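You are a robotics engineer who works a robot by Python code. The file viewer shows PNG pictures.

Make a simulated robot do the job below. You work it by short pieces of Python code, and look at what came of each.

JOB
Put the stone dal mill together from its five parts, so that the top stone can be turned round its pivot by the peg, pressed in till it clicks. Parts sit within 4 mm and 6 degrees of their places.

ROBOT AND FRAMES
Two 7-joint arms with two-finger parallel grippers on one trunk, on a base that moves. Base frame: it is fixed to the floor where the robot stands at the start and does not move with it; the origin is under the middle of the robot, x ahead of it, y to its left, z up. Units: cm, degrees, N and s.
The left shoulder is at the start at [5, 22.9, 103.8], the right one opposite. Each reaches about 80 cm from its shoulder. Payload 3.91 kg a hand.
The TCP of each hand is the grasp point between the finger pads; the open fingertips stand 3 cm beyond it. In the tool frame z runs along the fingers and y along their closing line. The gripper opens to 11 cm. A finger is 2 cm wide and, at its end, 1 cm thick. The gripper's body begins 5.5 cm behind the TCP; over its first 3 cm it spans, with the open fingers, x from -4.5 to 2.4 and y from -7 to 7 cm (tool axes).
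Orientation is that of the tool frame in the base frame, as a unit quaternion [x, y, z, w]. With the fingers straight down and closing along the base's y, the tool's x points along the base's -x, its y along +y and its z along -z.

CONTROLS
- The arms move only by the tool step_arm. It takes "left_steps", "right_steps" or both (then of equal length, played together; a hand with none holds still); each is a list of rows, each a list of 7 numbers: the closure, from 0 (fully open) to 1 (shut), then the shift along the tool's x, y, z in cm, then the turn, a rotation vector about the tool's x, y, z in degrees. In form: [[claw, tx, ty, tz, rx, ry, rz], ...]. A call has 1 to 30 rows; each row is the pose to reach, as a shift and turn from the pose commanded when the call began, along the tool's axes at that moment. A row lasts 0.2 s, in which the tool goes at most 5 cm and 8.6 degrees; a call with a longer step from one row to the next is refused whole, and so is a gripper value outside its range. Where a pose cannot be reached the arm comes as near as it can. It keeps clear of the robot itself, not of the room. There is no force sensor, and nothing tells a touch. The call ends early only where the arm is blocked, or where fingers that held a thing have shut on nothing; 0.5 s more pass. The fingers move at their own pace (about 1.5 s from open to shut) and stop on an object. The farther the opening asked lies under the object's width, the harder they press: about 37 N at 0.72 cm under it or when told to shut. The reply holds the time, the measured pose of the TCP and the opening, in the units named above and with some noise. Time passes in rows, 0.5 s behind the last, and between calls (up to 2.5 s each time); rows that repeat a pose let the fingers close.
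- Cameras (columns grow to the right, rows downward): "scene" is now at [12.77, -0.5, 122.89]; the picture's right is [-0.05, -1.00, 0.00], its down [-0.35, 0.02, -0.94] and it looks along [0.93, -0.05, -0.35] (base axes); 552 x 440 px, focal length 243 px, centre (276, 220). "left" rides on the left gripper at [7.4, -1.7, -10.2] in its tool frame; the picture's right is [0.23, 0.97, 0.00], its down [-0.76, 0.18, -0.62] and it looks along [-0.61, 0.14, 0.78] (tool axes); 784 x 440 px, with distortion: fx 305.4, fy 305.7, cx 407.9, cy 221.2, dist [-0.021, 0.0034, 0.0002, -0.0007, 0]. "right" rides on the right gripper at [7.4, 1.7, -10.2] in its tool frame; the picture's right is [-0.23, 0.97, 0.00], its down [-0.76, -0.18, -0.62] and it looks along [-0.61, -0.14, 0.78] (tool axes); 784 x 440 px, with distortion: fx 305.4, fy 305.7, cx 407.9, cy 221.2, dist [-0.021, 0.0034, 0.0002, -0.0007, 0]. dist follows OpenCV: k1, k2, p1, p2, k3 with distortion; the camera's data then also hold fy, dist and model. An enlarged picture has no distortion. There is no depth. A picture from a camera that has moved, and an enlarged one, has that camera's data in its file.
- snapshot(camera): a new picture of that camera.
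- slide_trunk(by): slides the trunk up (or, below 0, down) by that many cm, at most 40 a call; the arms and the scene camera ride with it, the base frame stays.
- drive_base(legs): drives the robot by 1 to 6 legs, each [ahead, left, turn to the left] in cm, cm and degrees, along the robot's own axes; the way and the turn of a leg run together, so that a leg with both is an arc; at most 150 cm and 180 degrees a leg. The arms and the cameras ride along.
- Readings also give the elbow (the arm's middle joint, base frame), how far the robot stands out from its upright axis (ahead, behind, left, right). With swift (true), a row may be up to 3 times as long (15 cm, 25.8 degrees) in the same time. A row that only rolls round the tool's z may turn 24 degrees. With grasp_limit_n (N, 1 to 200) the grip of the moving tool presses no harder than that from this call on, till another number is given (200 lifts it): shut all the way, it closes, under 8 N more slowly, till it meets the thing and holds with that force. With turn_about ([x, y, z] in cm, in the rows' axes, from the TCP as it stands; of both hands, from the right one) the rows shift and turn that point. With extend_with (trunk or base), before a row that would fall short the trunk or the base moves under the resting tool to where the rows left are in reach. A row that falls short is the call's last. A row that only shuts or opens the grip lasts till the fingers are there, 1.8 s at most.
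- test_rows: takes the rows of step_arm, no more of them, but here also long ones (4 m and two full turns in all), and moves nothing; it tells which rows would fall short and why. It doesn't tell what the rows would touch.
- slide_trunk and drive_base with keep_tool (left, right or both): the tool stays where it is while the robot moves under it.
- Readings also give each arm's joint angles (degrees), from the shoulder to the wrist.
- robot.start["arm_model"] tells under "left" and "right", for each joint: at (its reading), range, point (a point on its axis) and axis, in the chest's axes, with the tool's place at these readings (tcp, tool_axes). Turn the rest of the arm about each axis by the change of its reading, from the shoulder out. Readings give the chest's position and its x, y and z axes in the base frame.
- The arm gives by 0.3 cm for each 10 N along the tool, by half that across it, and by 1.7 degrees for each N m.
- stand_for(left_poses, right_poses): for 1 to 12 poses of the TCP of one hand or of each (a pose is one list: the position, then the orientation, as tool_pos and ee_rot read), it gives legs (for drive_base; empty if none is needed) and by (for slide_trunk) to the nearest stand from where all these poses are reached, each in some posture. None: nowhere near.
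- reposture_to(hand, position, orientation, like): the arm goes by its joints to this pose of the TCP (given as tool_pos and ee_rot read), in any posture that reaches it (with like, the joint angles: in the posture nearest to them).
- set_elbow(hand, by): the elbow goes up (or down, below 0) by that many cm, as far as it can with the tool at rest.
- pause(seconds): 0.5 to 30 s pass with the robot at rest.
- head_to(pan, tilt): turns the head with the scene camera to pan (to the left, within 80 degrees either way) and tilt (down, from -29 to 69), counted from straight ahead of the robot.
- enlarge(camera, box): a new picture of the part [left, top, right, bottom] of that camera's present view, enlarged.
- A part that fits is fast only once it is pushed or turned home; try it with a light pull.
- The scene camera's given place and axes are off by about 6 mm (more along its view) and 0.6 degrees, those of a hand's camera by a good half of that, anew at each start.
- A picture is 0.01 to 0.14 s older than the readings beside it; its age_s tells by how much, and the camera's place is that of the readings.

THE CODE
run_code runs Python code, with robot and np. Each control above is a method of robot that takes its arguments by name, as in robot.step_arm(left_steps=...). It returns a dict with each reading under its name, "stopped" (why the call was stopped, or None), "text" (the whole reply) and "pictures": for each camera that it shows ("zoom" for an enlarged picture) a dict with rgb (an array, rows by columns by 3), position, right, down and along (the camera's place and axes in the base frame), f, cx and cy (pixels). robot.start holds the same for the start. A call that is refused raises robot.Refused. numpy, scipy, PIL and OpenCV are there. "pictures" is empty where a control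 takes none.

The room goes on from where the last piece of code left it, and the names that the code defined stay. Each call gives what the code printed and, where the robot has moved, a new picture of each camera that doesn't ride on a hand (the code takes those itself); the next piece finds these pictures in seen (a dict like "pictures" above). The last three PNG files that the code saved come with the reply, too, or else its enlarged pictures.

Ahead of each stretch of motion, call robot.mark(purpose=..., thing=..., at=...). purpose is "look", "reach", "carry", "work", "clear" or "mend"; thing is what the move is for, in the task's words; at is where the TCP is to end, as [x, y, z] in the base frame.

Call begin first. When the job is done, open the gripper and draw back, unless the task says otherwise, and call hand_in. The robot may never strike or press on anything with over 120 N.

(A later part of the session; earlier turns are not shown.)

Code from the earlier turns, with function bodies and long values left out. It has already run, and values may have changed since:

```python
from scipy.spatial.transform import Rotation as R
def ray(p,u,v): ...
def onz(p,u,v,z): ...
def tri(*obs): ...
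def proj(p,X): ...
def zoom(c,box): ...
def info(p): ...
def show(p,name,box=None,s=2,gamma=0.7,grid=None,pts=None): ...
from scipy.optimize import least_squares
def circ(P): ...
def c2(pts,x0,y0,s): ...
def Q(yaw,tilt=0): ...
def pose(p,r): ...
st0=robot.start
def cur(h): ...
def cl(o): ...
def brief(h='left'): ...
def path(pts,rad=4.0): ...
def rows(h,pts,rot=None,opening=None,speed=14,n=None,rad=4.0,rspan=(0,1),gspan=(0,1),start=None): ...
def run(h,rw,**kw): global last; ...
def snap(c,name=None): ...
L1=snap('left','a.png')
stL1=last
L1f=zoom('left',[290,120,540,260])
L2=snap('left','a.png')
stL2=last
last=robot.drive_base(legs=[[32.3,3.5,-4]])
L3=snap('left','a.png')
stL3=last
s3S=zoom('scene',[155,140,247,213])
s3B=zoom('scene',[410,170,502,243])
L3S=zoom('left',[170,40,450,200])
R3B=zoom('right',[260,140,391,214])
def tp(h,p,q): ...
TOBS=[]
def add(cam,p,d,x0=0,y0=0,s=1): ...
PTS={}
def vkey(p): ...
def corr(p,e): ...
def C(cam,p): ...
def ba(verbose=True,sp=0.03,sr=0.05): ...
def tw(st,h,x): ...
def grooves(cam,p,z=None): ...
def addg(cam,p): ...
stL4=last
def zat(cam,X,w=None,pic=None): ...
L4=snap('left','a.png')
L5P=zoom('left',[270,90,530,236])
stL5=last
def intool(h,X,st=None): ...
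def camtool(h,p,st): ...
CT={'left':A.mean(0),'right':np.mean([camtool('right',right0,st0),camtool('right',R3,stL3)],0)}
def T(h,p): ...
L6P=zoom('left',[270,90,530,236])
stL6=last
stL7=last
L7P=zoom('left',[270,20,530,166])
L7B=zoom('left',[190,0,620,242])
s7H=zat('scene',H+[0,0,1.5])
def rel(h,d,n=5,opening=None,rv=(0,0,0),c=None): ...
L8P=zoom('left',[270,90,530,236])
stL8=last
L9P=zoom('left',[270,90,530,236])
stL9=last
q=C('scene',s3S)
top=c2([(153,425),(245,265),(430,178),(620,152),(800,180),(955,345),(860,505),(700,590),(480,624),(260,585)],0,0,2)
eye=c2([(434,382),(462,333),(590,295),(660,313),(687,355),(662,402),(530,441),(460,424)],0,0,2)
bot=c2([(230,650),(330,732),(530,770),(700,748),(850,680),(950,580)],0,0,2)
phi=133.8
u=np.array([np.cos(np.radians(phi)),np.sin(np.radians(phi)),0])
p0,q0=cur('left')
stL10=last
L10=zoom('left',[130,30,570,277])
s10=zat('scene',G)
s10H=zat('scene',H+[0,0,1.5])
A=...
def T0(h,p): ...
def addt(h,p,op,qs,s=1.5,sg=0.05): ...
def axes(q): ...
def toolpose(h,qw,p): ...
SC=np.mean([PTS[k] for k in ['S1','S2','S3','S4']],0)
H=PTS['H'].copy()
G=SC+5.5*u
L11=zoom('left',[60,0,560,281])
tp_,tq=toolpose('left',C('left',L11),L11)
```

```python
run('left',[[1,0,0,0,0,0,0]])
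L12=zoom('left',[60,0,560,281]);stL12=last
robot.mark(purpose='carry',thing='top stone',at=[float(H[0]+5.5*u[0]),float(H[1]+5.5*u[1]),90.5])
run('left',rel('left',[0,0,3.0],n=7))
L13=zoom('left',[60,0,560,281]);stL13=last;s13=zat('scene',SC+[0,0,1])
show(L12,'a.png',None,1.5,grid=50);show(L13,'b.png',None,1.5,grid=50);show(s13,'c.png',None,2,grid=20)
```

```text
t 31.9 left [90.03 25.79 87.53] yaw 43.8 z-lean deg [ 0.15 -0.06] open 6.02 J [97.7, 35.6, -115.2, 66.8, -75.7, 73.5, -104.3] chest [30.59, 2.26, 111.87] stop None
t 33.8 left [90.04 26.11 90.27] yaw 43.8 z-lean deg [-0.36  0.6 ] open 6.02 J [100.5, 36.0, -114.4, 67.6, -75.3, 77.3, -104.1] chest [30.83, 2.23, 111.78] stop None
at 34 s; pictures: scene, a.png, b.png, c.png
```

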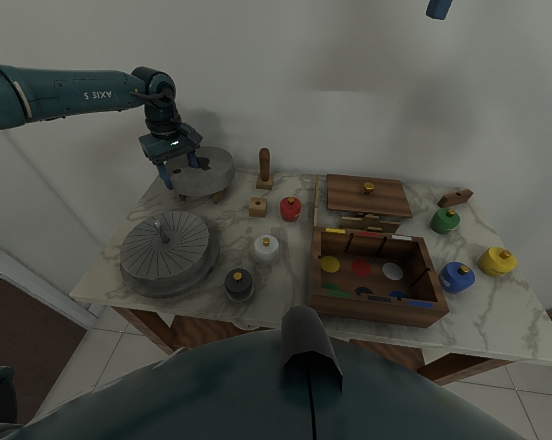

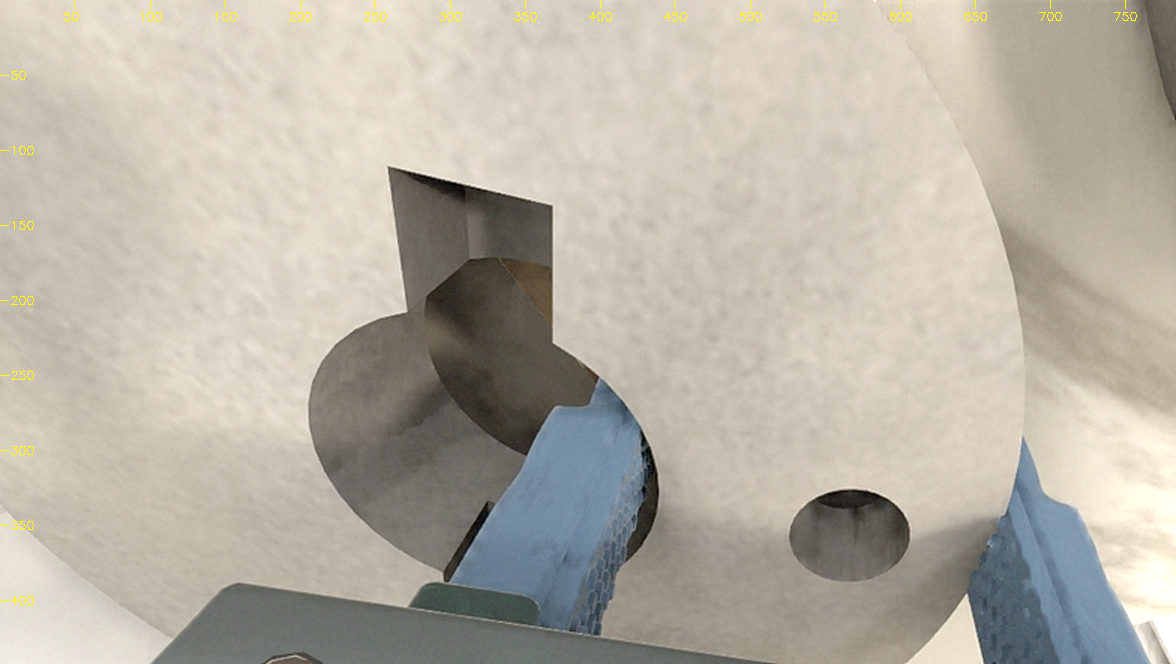

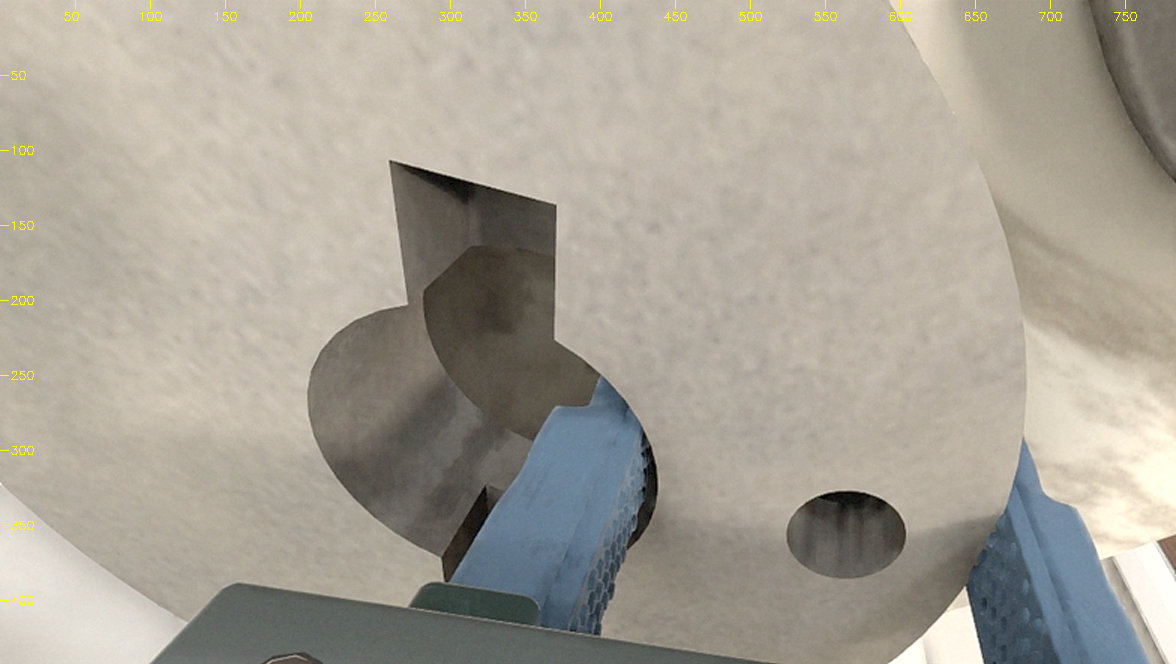

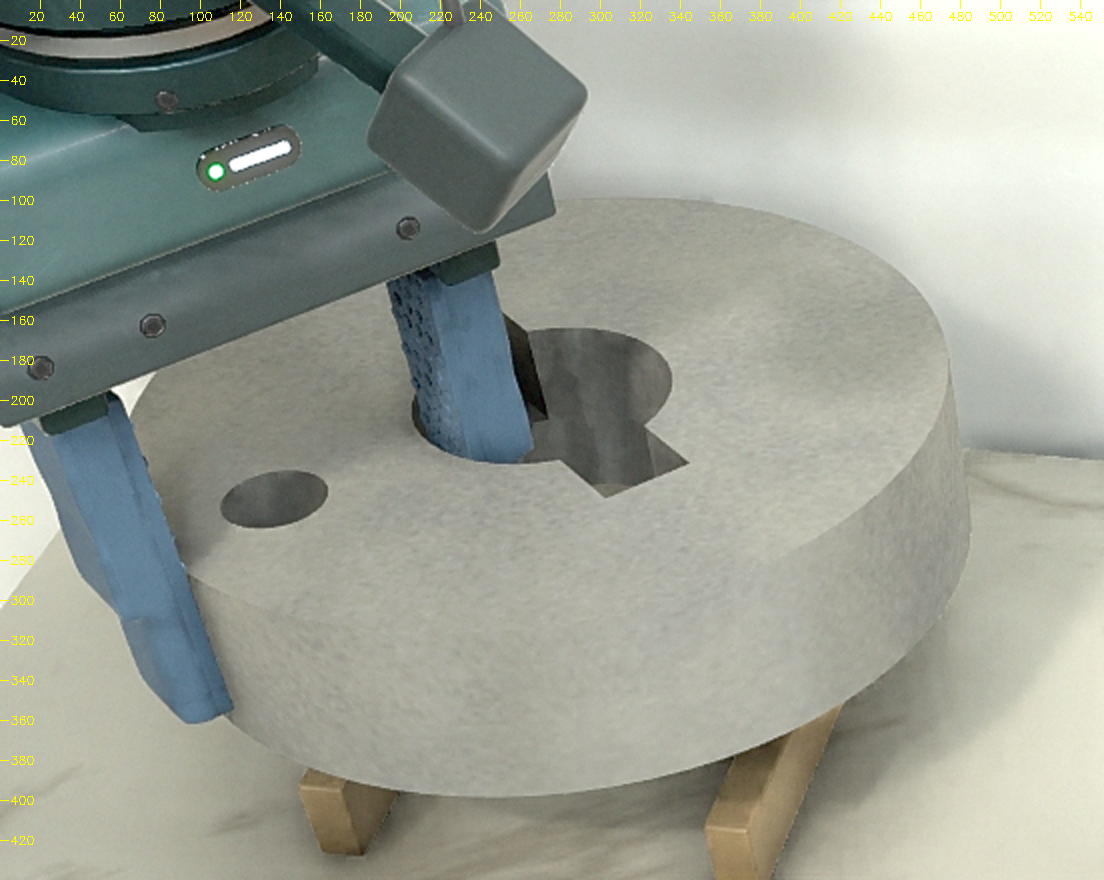

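```python
SM=dict(S3=(-4.38,-0.96,0),S4=(-4.38,0.96,0),S1=(4.38,0.96,0),S2=(4.38,-0.96,0),J3=(-2.52,-0.96,0),J4=(-2.52,0.96,0),J1=(2.52,0.96,0),J2=(2.52,-0.96,0),PH=(0,6.0,0))
def fitobj(views,c0,r0,model=SM):
    # views: (corrected pic, scale, {name:(u,v)}, [(centre,radius,[(u,v)..])])
    def f(x):
        Rm=R.from_rotvec(x[3:],degrees=True)*r0;res=[]
        for q,s,pts,cs in views:
            dist=np.linalg.norm(x[:3]-q['position'])
            for k,uv in pts.items():
                o,d=ray(q,*c2([uv],0,0,s)[0]);res+=list(np.cross(x[:3]+Rm.apply(model[k])-o,d))
            for cc,rr,uvs in cs:
                for uv in c2(uvs,0,0,s):
                    o,d=ray(q,*uv);o=Rm.inv().apply(o-x[:3])-cc;d=Rm.inv().apply(d);P=o-d*o[2]/d[2];res.append(np.hypot(*P[:2])-rr)
        return np.array(res)
    s=least_squares(f,np.r_[c0,0,0,0]);Rm=R.from_rotvec(s.x[3:],degrees=True)*r0
    a=Rm.apply([1,0,0]);print('centre',s.x[:3],'yaw %.1f'%np.degrees(np.arctan2(a[1],a[0])),'up lean',np.degrees(Rm.apply([0,0,1])[:2]),'rms %.3f'%np.sqrt(np.mean(s.fun**2)),'max %.2f'%np.abs(s.fun).max())
    return s.x[:3],Rm
RS=R.from_euler('z',43.8,degrees=True);O=(0,0,0)
v12=(C('left',L12),1.5,dict(S3=(387,166),S4=(553,206),J3=(407,312),J4=(553,343)),[(O,8.5,[(902,20),(985,170),(1025,370),(1008,510),(60,560),(150,625)]),(O,2.7,[(308,410),(340,338),(350,505),(420,560),(658,490),(635,420)]),((0,6,0),1.05,[(790,537),(910,535),(850,489),(850,581)])])
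v13=(C('left',L13),1.5,dict(S3=(389,160),S4=(557,205),J3=(408,305),J4=(555,340)),[(O,8.5,[(900,20),(985,170),(1026,370),(1008,510),(60,536),(150,598)]),(O,2.7,[(307,397),(340,328),(350,493),(420,546),(657,485),(635,417)]),((0,6,0),1.05,[(787,536),(906,535),(847,491),(847,578)])])
vs13=(C('scene',s13),2,dict(S3=(690,463),S4=(605,498),J3=(644,423),J4=(560,460),PH=(274,499.5)),[(O,8.5,[(640,198),(800,221),(900,274),(947,350)]),(O,2.7,[(672,382),(580,328),(500,463),(412,410)])])
c12,r12=fitobj([v12],SC,RS);c13,r13=fitobj([v13],SC,RS);fitobj([vs13],SC,RS);c13,r13=fitobj([v13,vs13],SC,RS)
for c,r_,p in [(c12,r12,L12),(c13,r13,L13)]:
    tp_,tq=toolpose('left',C('left',p),p);print(tp_,tq.inv().apply(c-tp_),np.degrees(tq.inv().apply(r_.apply([0,0,1]))[:2]))
```

```text
centre [93.74 22.04 88.04] yaw 43.3 up lean [0.34 0.88] rms 0.023 max 0.05
centre [93.77 22.05 90.51] yaw 41.8 up lean [3.26 1.89] rms 0.018 max 0.05
centre [93.93 22.15 90.37] yaw 42.2 up lean [2.89 1.17] rms 0.018 max 0.05
centre [93.79 22.08 90.48] yaw 42.1 up lean [3.   1.27] rms 0.024 max 0.07
[89.98 25.85 87.52] [-0.06 -5.36 -0.5 ] [-0.92  0.18]
[90.04 25.96 90.19] [-0.01 -5.39 -0.35] [-3.1  -0.43]
at 34 s; pictures: none, as the robot has not moved
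```

```python
def aim(h,p,c,rm,target,yaw=None):
    tp_,tq=toolpose(h,C(h,p),p)
    up=rm.apply([0,0,1]);D=R.from_rotvec(np.cross(up,[0,0,1]))
    if yaw is not None:
        a=(D*rm).apply([1,0,0]);D=R.from_euler('z',yaw-np.degrees(np.arctan2(a[1],a[0])),degrees=True)*D
    new=np.array(target)+D.apply(tp_-c)
    return new-tp_,D
d,D=aim('left',L13,c13,r13,[H[0],H[1],98.3]);print(d,D.as_rotvec(degrees=True))
p0,q0=cur('left');e=p0+d
run('left',rows('left',[[p0[0]-3,p0[1]+0.3,99.8],[e[0]+5,e[1]-0.5,99.2],e],D*q0,n=18,rad=5))
stL14=last;L14=zoom('left',[60,0,560,281]);s14=zat('scene',H+[0,0,5],170);R14=zat('right',H+[0,0,8],240)
show(L14,'a.png',None,1.5,grid=50,pts=proj(C('left',L14),[H+[0,0,5.8],H]));show(s14,'b.png',None,2,grid=20);show(R14,'c.png',None,1.5,grid=50)
```

```text
[-22.2    2.38   7.71] [ 1.27 -3.    0.  ]
t 38.3 left [67.6  28.45 97.97] yaw 43.9 z-lean deg [2.63 1.43] open 6.02 J [123.7, 70.6, -116.2, 128.5, -81.2, 87.8, -76.8] chest [30.7, 2.3, 111.84] stop None
at 38 s; pictures: scene, a.png, b.png, c.png
```

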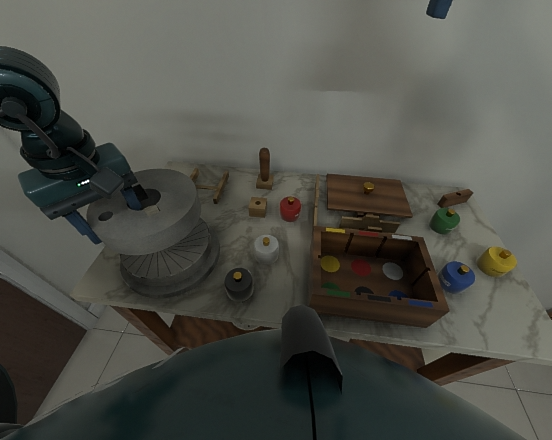

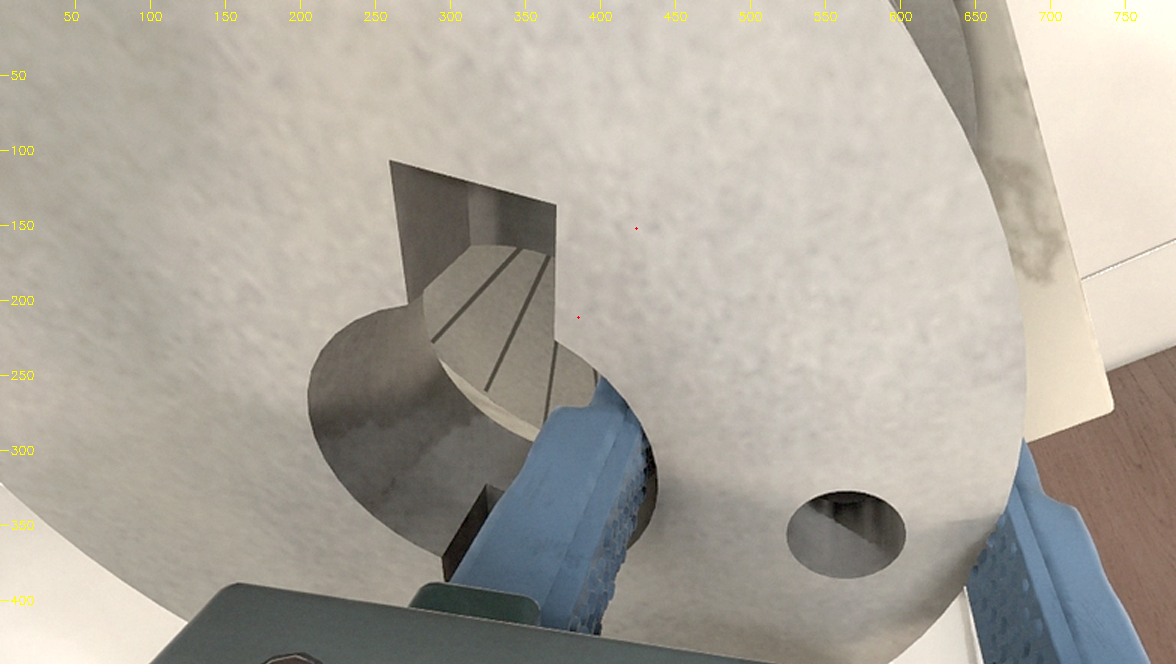

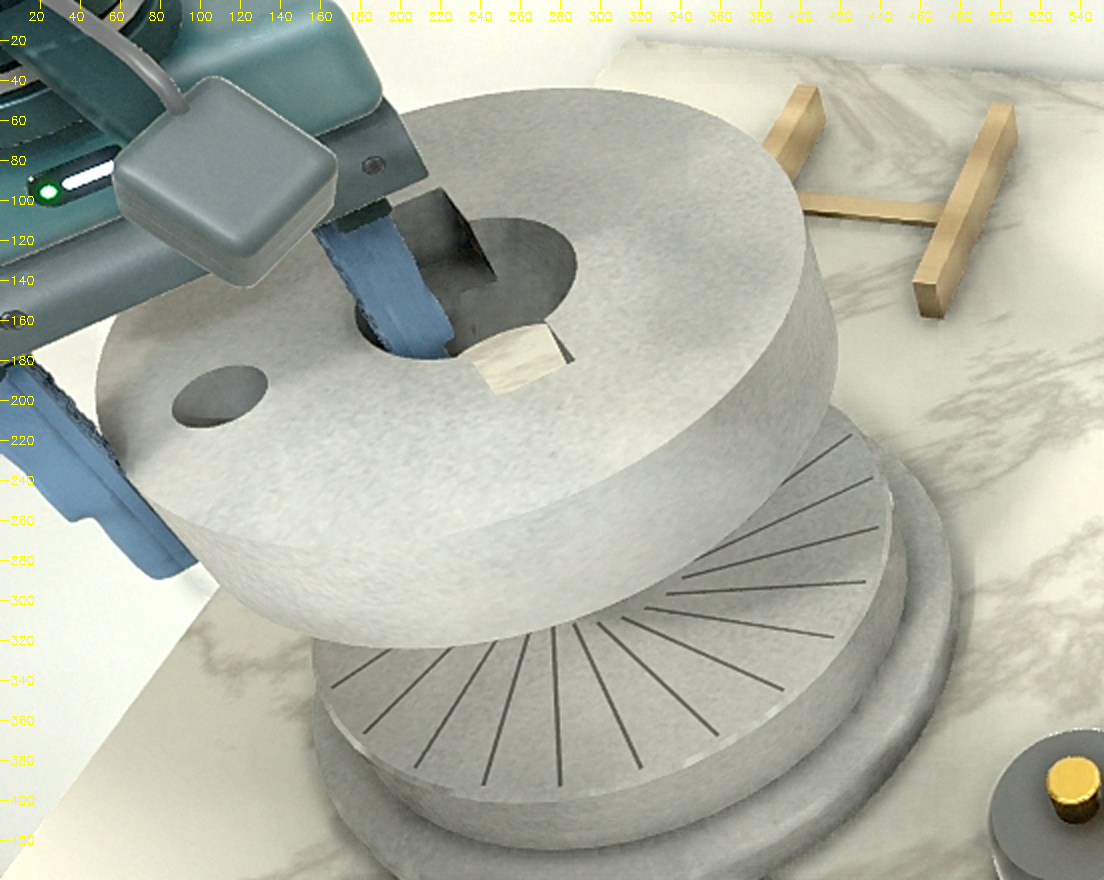

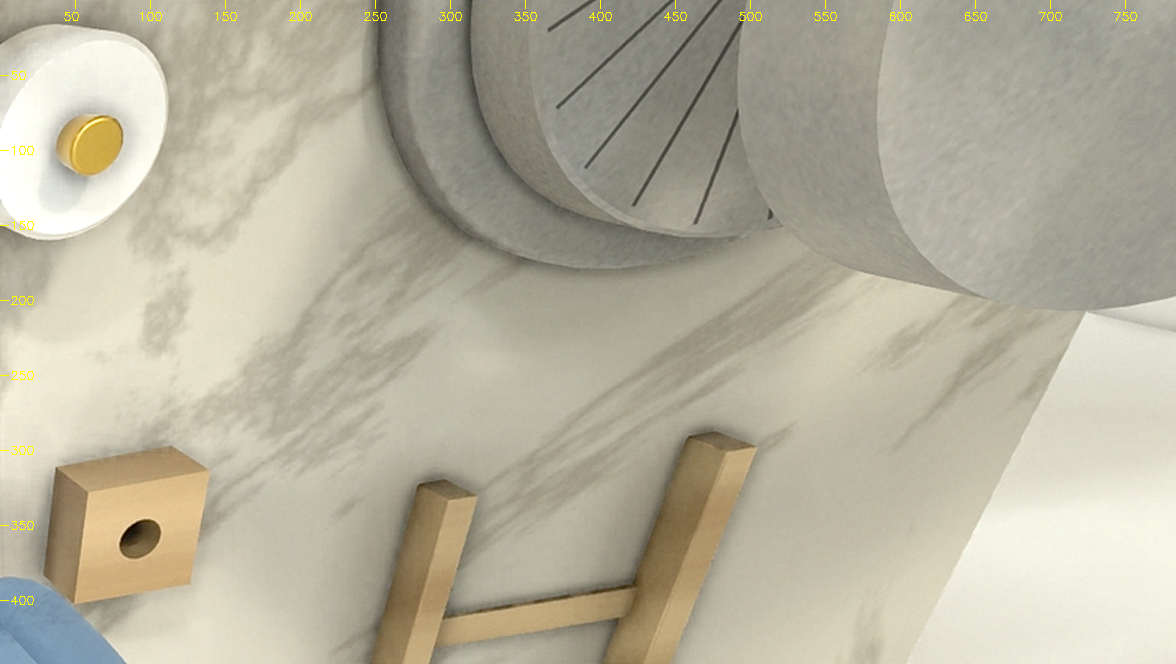

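```python
vs14=(C('scene',s14),2,dict(S3=(576,361),S4=(496,395),S2=(442,188),J3=(546,322),PH=(220,396.5)),[(O,8.5,[(560,88),(700,113),(780,175),(805,240),(96,395),(115,322)]),(O,2.7,[(577,263),(505,217),(420,360),(356,320)]),((0,0,-4),8.5,[(400,648),(300,632),(600,610),(750,518),(815,432)])])
fitobj([vs14],H+[0,0,11],RS)
c14,r14=fitobj([(C('left',L14),)+v13[1:]],H+[0,0,11],RS)
c14,r14=fitobj([(C('left',L14),)+v13[1:],vs14],H+[0,0,11],RS)
print(H)
d,D=aim('left',L14,c14,r14,[H[0],H[1],94.0]);print(d,D.as_rotvec(degrees=True))
```

```text
centre [71.61 24.59 98.16] yaw 42.1 up lean [-0.62 -0.16] rms 0.034 max 0.09
centre [71.33 24.48 98.36] yaw 41.9 up lean [0.14 1.26] rms 0.018 max 0.05
centre [71.38 24.47 98.35] yaw 42.1 up lean [-0.11  0.5 ] rms 0.049 max 0.13
[71.56 24.45 86.95]
[ 0.18 -0.01 -4.31] [ 0.5   0.11 -0.  ]
at 38 s; pictures: none, as the robot has not moved
```

```python
run('left',rel('left',[0.05,-0.0,-4.6],n=7))
stL15=last;L15=zoom('left',[60,0,560,281]);s15=zat('scene',H+[0,0,3],150)
show(L15,'a.png',None,1.5,grid=50,pts=proj(C('left',L15),[H+[0,0,5.8],H]));show(s15,'b.png',None,2,grid=20,pts=proj(C('scene',s15),[H+[0,0,5.8],H]))
```

```text
t 40.0 left [67.86 28.37 93.45] yaw 43.9 z-lean deg [2.93 1.31] open 6.02 J [117.4, 70.9, -118.9, 129.2, -88.3, 82.1, -75.8] chest [30.7, 2.32, 111.84] stop None
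at 40 s; pictures: scene, a.png, b.png
```

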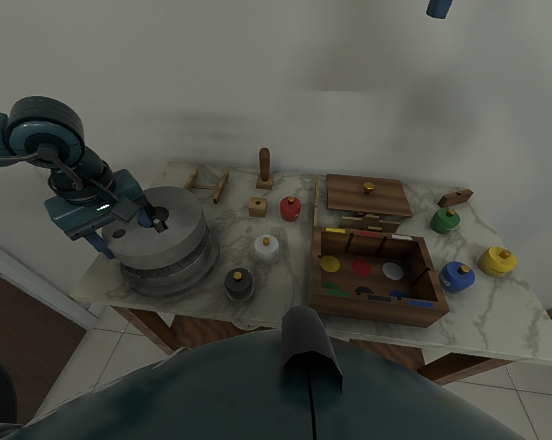

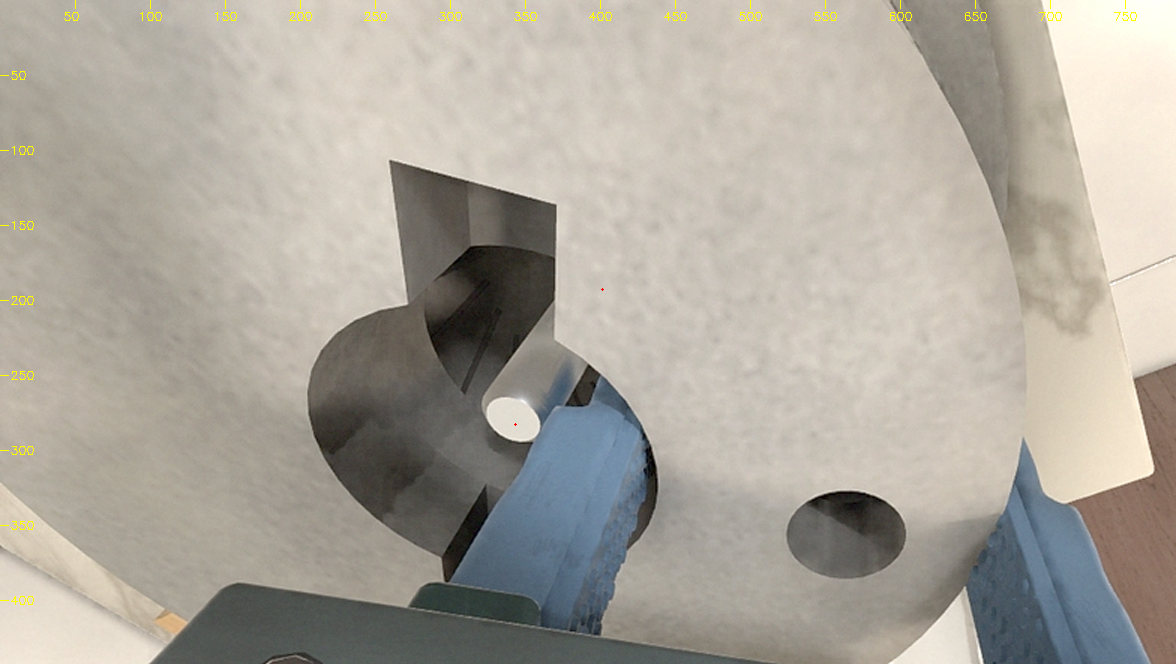

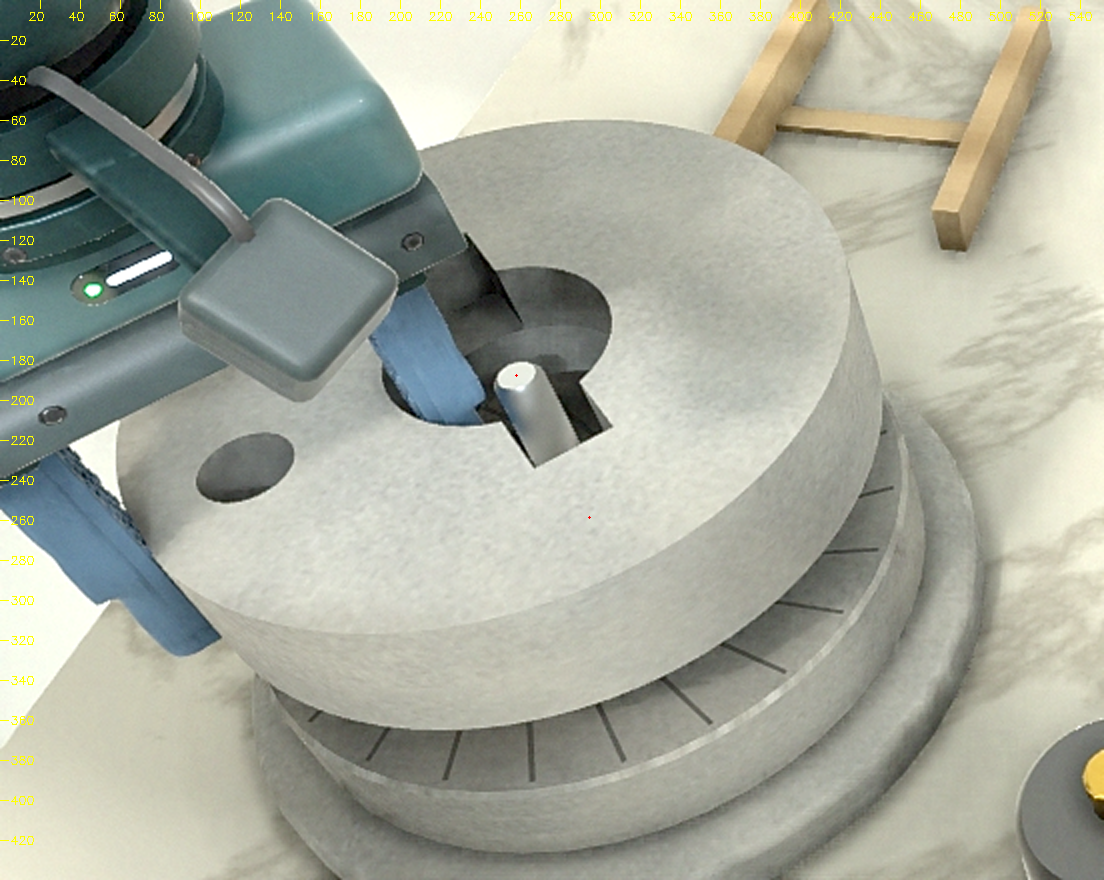

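```python
vs15=(C('scene',s15),2,dict(S3=(613,427),S4=(535,467),S2=(468,232),J3=(580,383),J4=(503,421),PH=(245.5,468)),[(O,8.5,[(600,120),(765,158),(850,280),(117,460),(250,617),(400,633),(620,580),(800,440)]),(O,2.7,[(612,322),(535,266),(455,425),(382,375)]),((0,0,-4),8.5,[(450,730),(330,715),(660,680),(800,575),(870,460)])])
cs,_=fitobj([vs15],H+[0,0,7],RS)
c15,r15=fitobj([(C('left',L15),)+v13[1:]],H+[0,0,7],RS)
ps=onz(C('scene',s15),*c2([(516,376)],0,0,2)[0],92.75);pl=onz(C('left',L15),*c2([(513,419)],0,0,1.5)[0],92.75)
print(ps,pl,cs-ps,c15-pl)
```

```text
centre [71.68 24.55 93.77] yaw 42.2 up lean [-0.86 -0.47] rms 0.041 max 0.09
centre [71.47 24.42 93.97] yaw 41.8 up lean [-0.14  1.25] rms 0.018 max 0.05
[71.53 24.43 92.75] [71.5  24.36 92.75] [0.15 0.12 1.02] [-0.03  0.06  1.22]
at 40 s; pictures: none, as the robot has not moved
```

```python
run('left',rel('left',[-0.06,-0.06,-3.3],n=8))
stL16=last;L16=zoom('left',[60,0,560,281]);s16=zat('scene',H+[0,0,2],130)
show(L16,'a.png',None,1.5,grid=50,pts=proj(C('left',L16),[H+[0,0,5.8],H]));show(s16,'b.png',None,2,grid=20,pts=proj(C('scene',s16),[H+[0,0,5.8],H]))
```

```text
t 42.1 left [67.95 28.34 90.67] yaw 43.9 z-lean deg [2.8  1.62] open 6.02 J [115.3, 69.4, -123.5, 128.8, -92.5, 77.0, -74.6] chest [30.7, 2.18, 112.12] stop None
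at 42 s; pictures: scene, a.png, b.png
```

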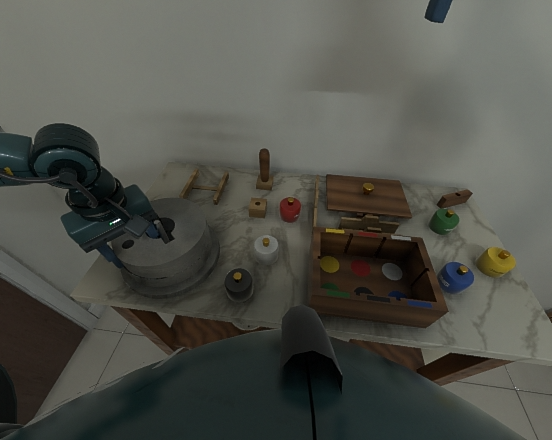

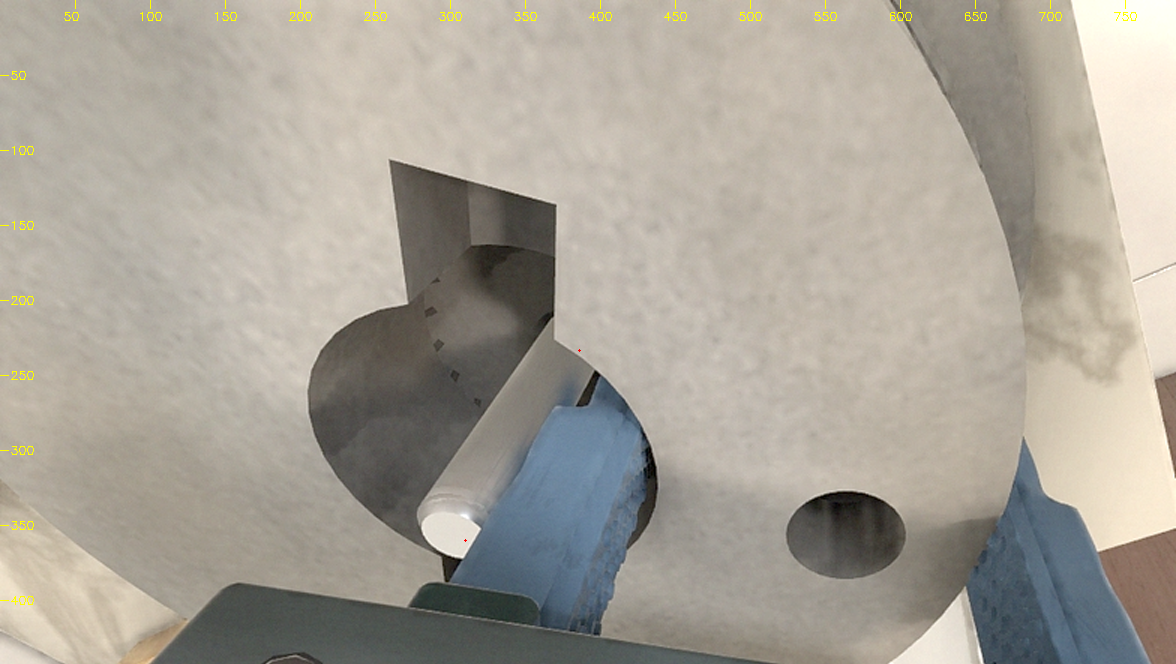

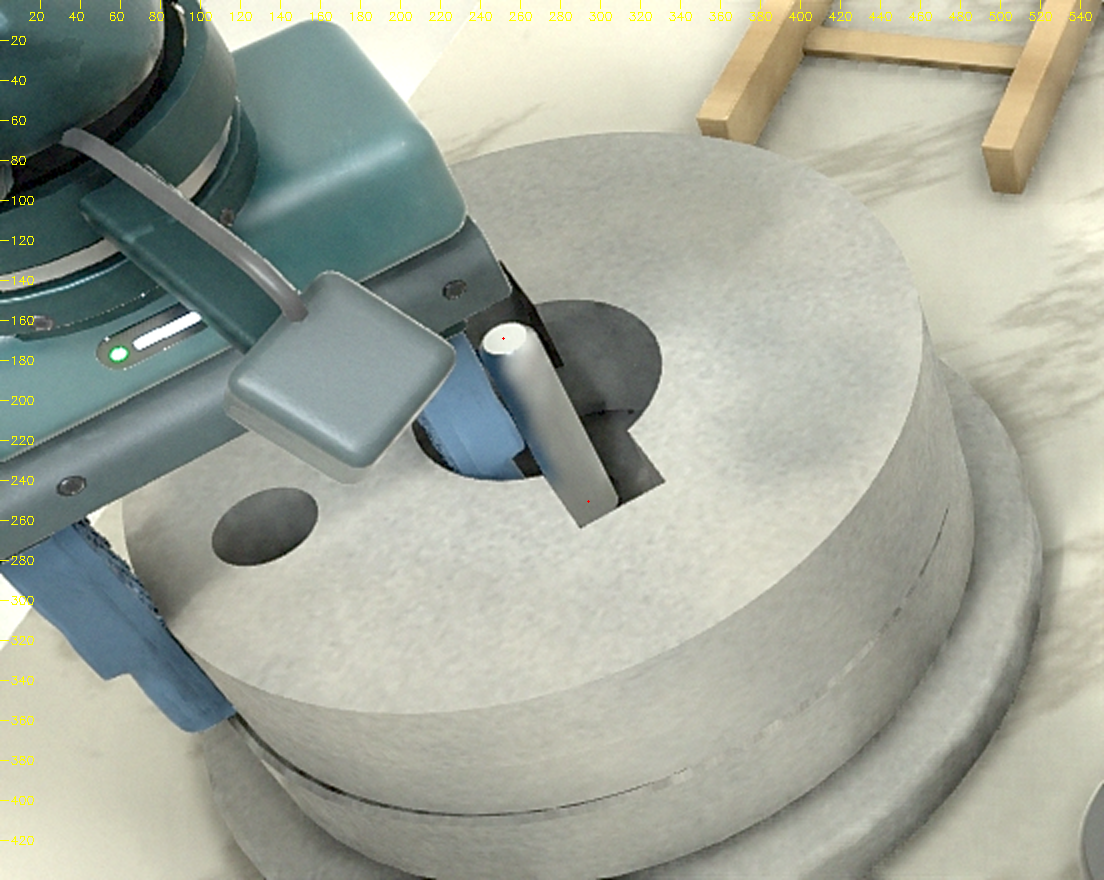

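```python
vs16=(C('scene',s16),2,dict(S3=(666,482),S4=(581,528),S2=(503,259),J3=(629,431),J4=(546,474),PH=(265,526.5)),[(O,8.5,[(650,131),(830,178),(922,320),(122,520),(260,690),(420,713),(660,650),(860,490)]),(O,2.7,[(662,362),(580,299),(500,480),(412,430)])])
cs,_=fitobj([vs16],H+[0,0,4],RS)
c16,r16=fitobj([(C('left',L16),)+v13[1:]],H+[0,0,4],RS)
ps=onz(C('scene',s16),*c2([(504,338.5)],0,0,2)[0],92.75);pl=onz(C('left',L16),*c2([(451,535)],0,0,1.5)[0],c16[2]+1.8)
print(ps,pl,cs-ps,c16-pl)
q=vs16[0]
for z in (90.85,90.95,91.05):
    print(z,circ([onz(q,*a,z) for a in c2(vs16[3][0][2],0,0,2)]),np.mean([onz(q,*a,z) for a in c2([(666,482),(503,259)],0,0,2)],0))
print('groove ends',circ([onz(C('left',L16),*a,c16[2]-4) for a in c2([(440,280),(436,312),(443,345),(458,375),(480,400)],0,0,1.5)]))
```

```text
centre [71.7  24.32 91.  ] yaw 41.9 up lean [-0.17  0.8 ] rms 0.028 max 0.08
centre [71.67 24.2  91.06] yaw 41.7 up lean [0.01 1.08] rms 0.018 max 0.05
[71.56 24.44 92.75] [71.52 24.23 92.86] [ 0.14 -0.11 -1.75] [ 0.15 -0.03 -1.8 ]
90.85 (array([71.86, 24.48]), np.float64(8.54), np.float64(0.045)) [72.48 23.67 90.85]
90.95 (array([71.77, 24.41]), np.float64(8.52), np.float64(0.045)) [72.39 23.61 90.95]
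91.05 (array([71.69, 24.35]), np.float64(8.49), np.float64(0.045)) [72.31 23.55 91.05]
groove ends (array([71.75, 24.21]), np.float64(2.45), np.float64(0.006))
at 42 s; pictures: none, as the robot has not moved
```

```python
run('left',rel('left',[-0.21,0.15,0.12],n=2))
stL17=last;L17=zoom('left',[60,0,560,281]);s17=zat('scene',H+[0,0,2],130)
show(L17,'a.png',None,1.5,grid=50,pts=proj(C('left',L17),[H+[0,0,5.8],H]));show(s17,'b.png',None,2,grid=20,pts=proj(C('scene',s17),[H+[0,0,5.8],H]))
```

```text
t 42.8 left [67.65 28.33 90.65] yaw 43.9 z-lean deg [2.99 1.46] open 6.02 J [115.4, 70.0, -123.5, 129.4, -92.8, 77.2, -74.6] chest [30.71, 2.19, 112.11] stop None
at 43 s; pictures: scene, a.png, b.png
```

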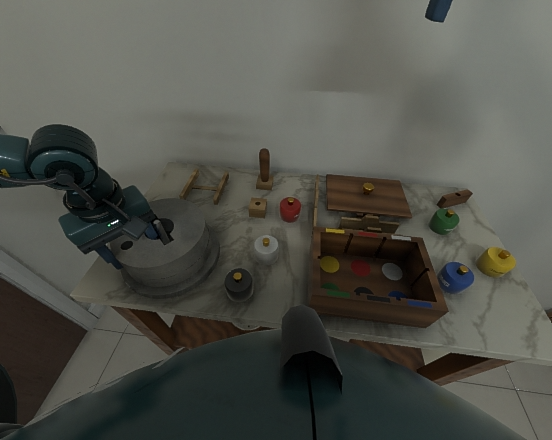

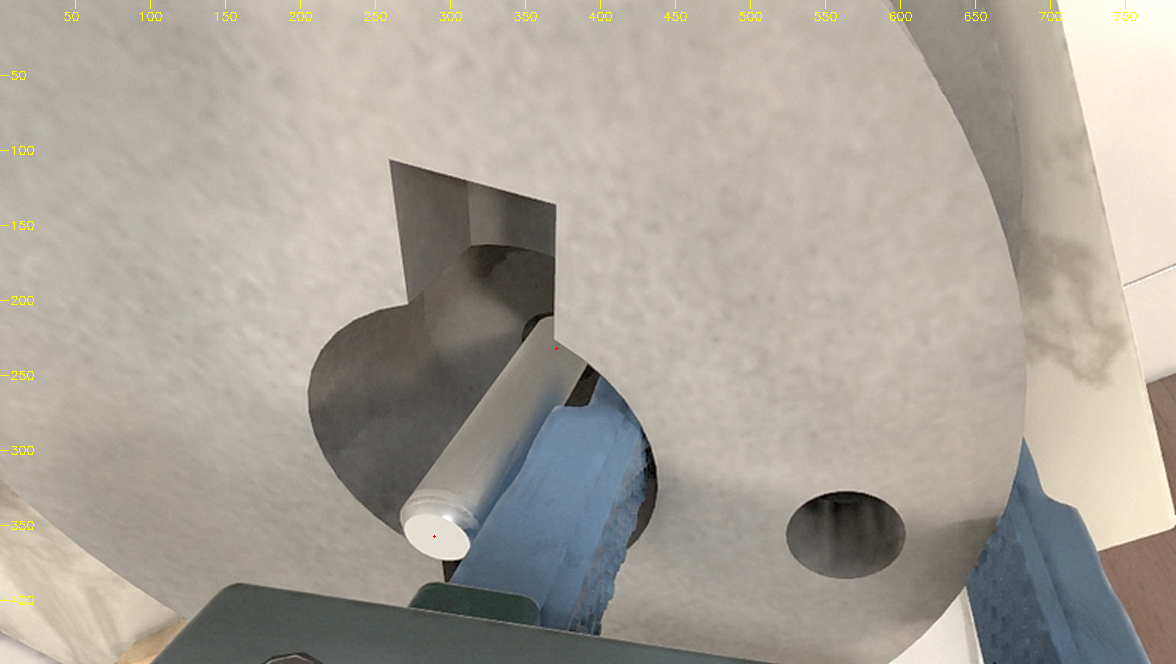

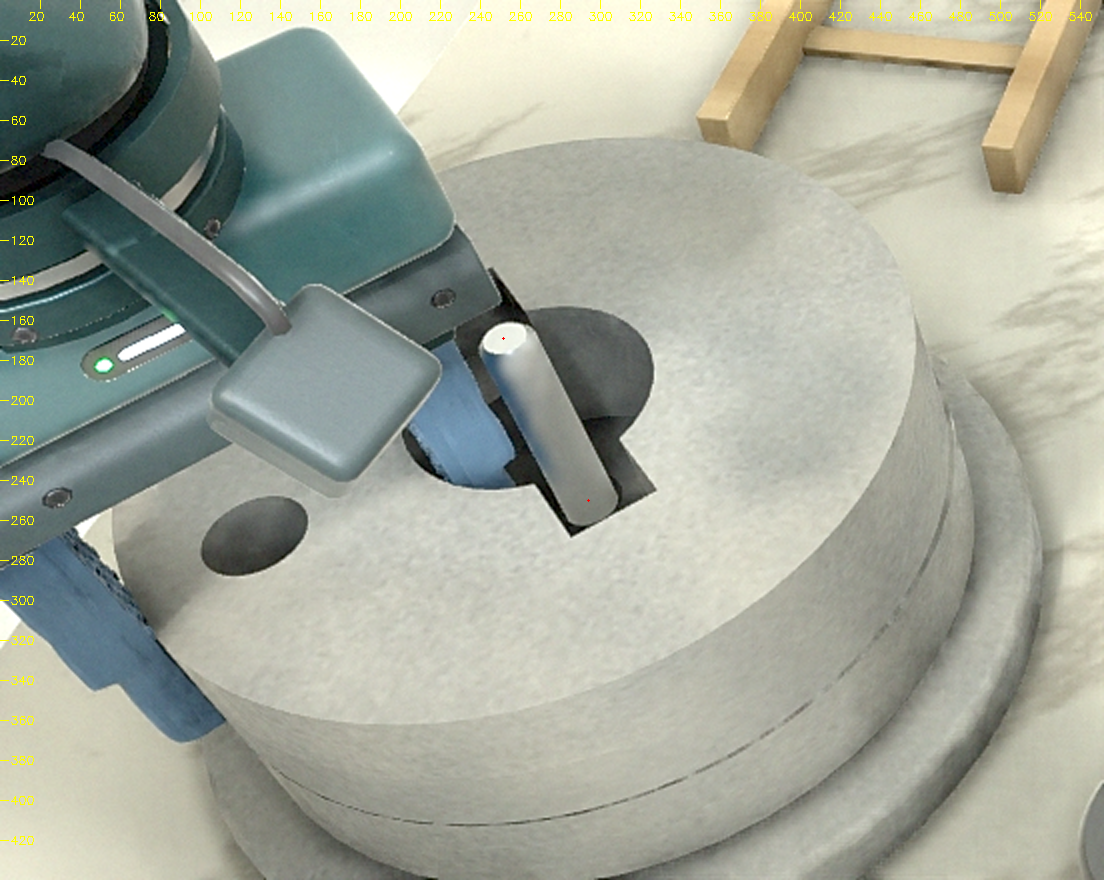

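```python
vs17=(C('scene',s17),2,dict(S3=(657,490),S4=(571,537),S2=(494,267),J3=(620,439),J4=(536,483),PH=(254.5,536)),[(O,8.5,[(640,137),(822,185),(916,328),(112,530),(250,700),(410,724),(652,660),(853,498)]),(O,2.7,[(654,370),(571,307),(490,489),(402,439)])])
cs,_=fitobj([vs17],H+[0,0,4],RS)
c17,r17=fitobj([(C('left',L17),)+v13[1:]],H+[0,0,4],RS)
ps=onz(C('scene',s17),*c2([(504,338.5)],0,0,2)[0],92.75);pl=onz(C('left',L17),*c2([(437,536.5)],0,0,1.5)[0],c17[2]+1.8)
print(ps,pl,cs-ps,c17-pl,RS.inv().apply(cs-ps),RS.inv().apply(c17-pl))
```

```text
centre [71.46 24.45 90.96] yaw 41.9 up lean [-0.18  0.78] rms 0.024 max 0.07
centre [71.23 24.46 91.17] yaw 41.7 up lean [-0.12  1.06] rms 0.018 max 0.05
[71.54 24.43 92.75] [71.27 24.4  92.97] [-0.08  0.03 -1.79] [-0.04  0.06 -1.8 ] [-0.04  0.07 -1.79] [ 0.01  0.07 -1.8 ]
at 43 s; pictures: none, as the robot has not moved
```

```python
robot.mark(purpose='clear',thing='top stone',at=[63,37,104])
run('left',[[cl(6.6),0,0,0,0,0,0]])
L18=zoom('left',[60,0,560,281]);s18=zat('scene',H+[0,0,2],130)
show(L18,'a.png',None,1.5,grid=50);show(s18,'b.png',None,2,grid=20)
```

```text
t 44.5 left [67.67 28.45 90.34] yaw 43.8 z-lean deg [3.36 1.47] open 6.62 J [114.7, 70.4, -123.7, 129.6, -94.0, 76.6, -74.4] chest [30.57, 2.3, 111.98] stop None
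at 45 s; pictures: scene, a.png, b.png
```

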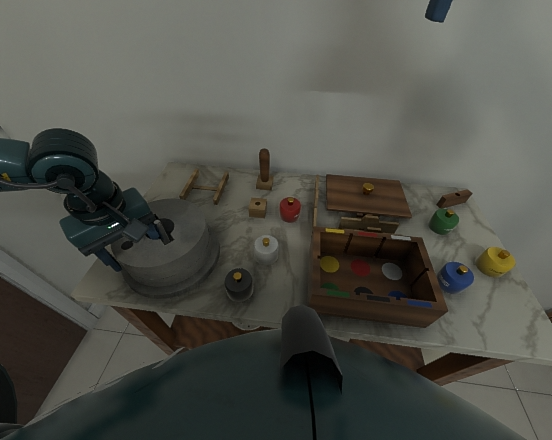

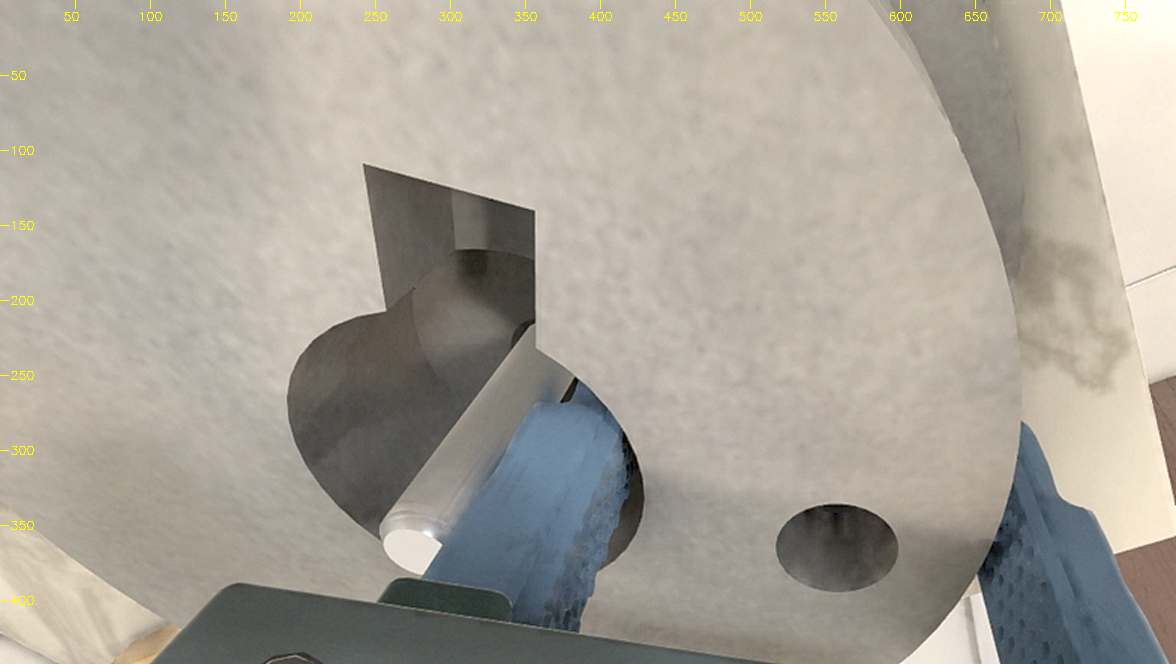

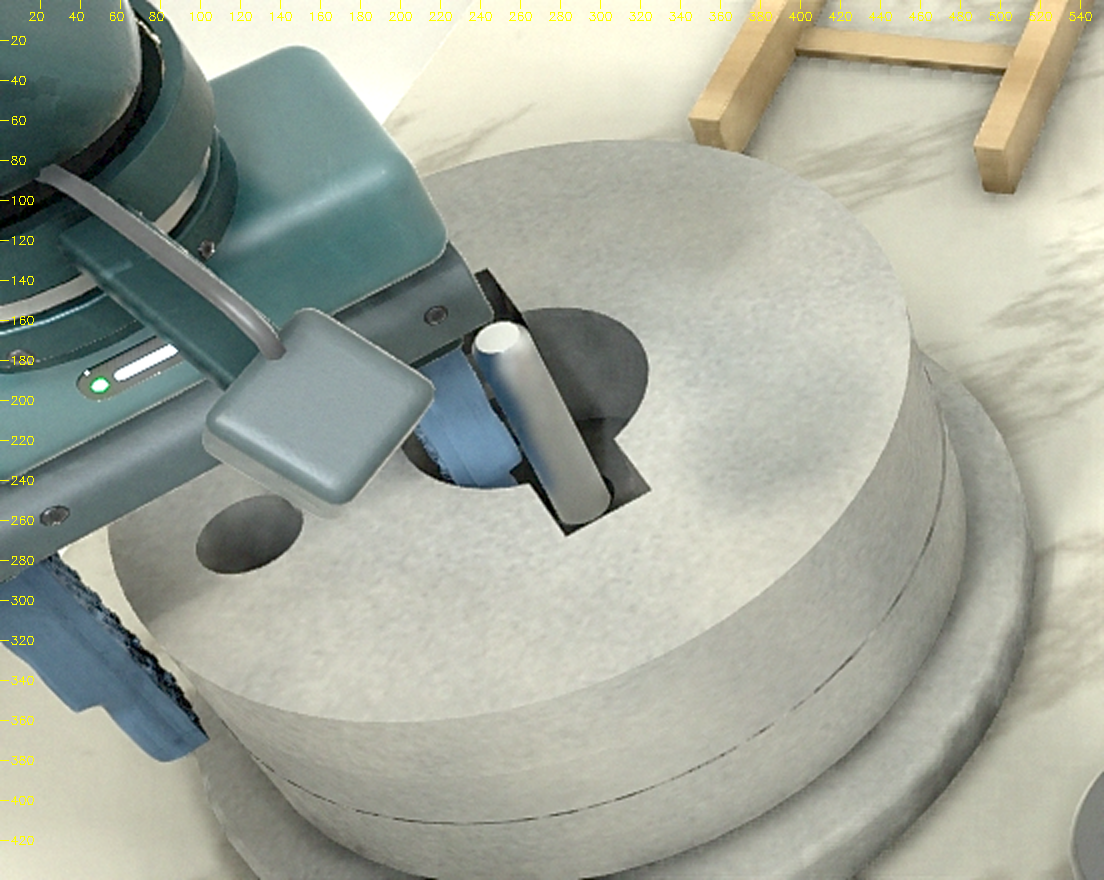

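```python
p0,q0=cur('left')
rw=rows('left',[p0+[0,0,11],[63,37,103]],Q(44),n=14,rad=4,rspan=(0.4,1),opening=9,gspan=(0.4,1))
t=robot.test_rows(left_steps=rw)['text'];print(t)
if 'every row' in t: run('left',rw)
s19=zat('scene',H+[0,0,2],130);show(s19,'a.png',None,2,grid=20)
show(s3B,'b.png',None,2,grid=20);show(R3B,'c.png',None,1.5,grid=50)
```

```text
every row is in reach
t 47.9 left [ 62.88  36.97 102.91] yaw 43.9 z-lean deg [-0.34 -0.38] open 9.1 J [129.5, 90.1, -107.8, 127.9, -75.8, 107.0, -92.1] chest [30.57, 2.3, 111.98] stop None
at 48 s; pictures: scene, a.png, b.png, c.png
```

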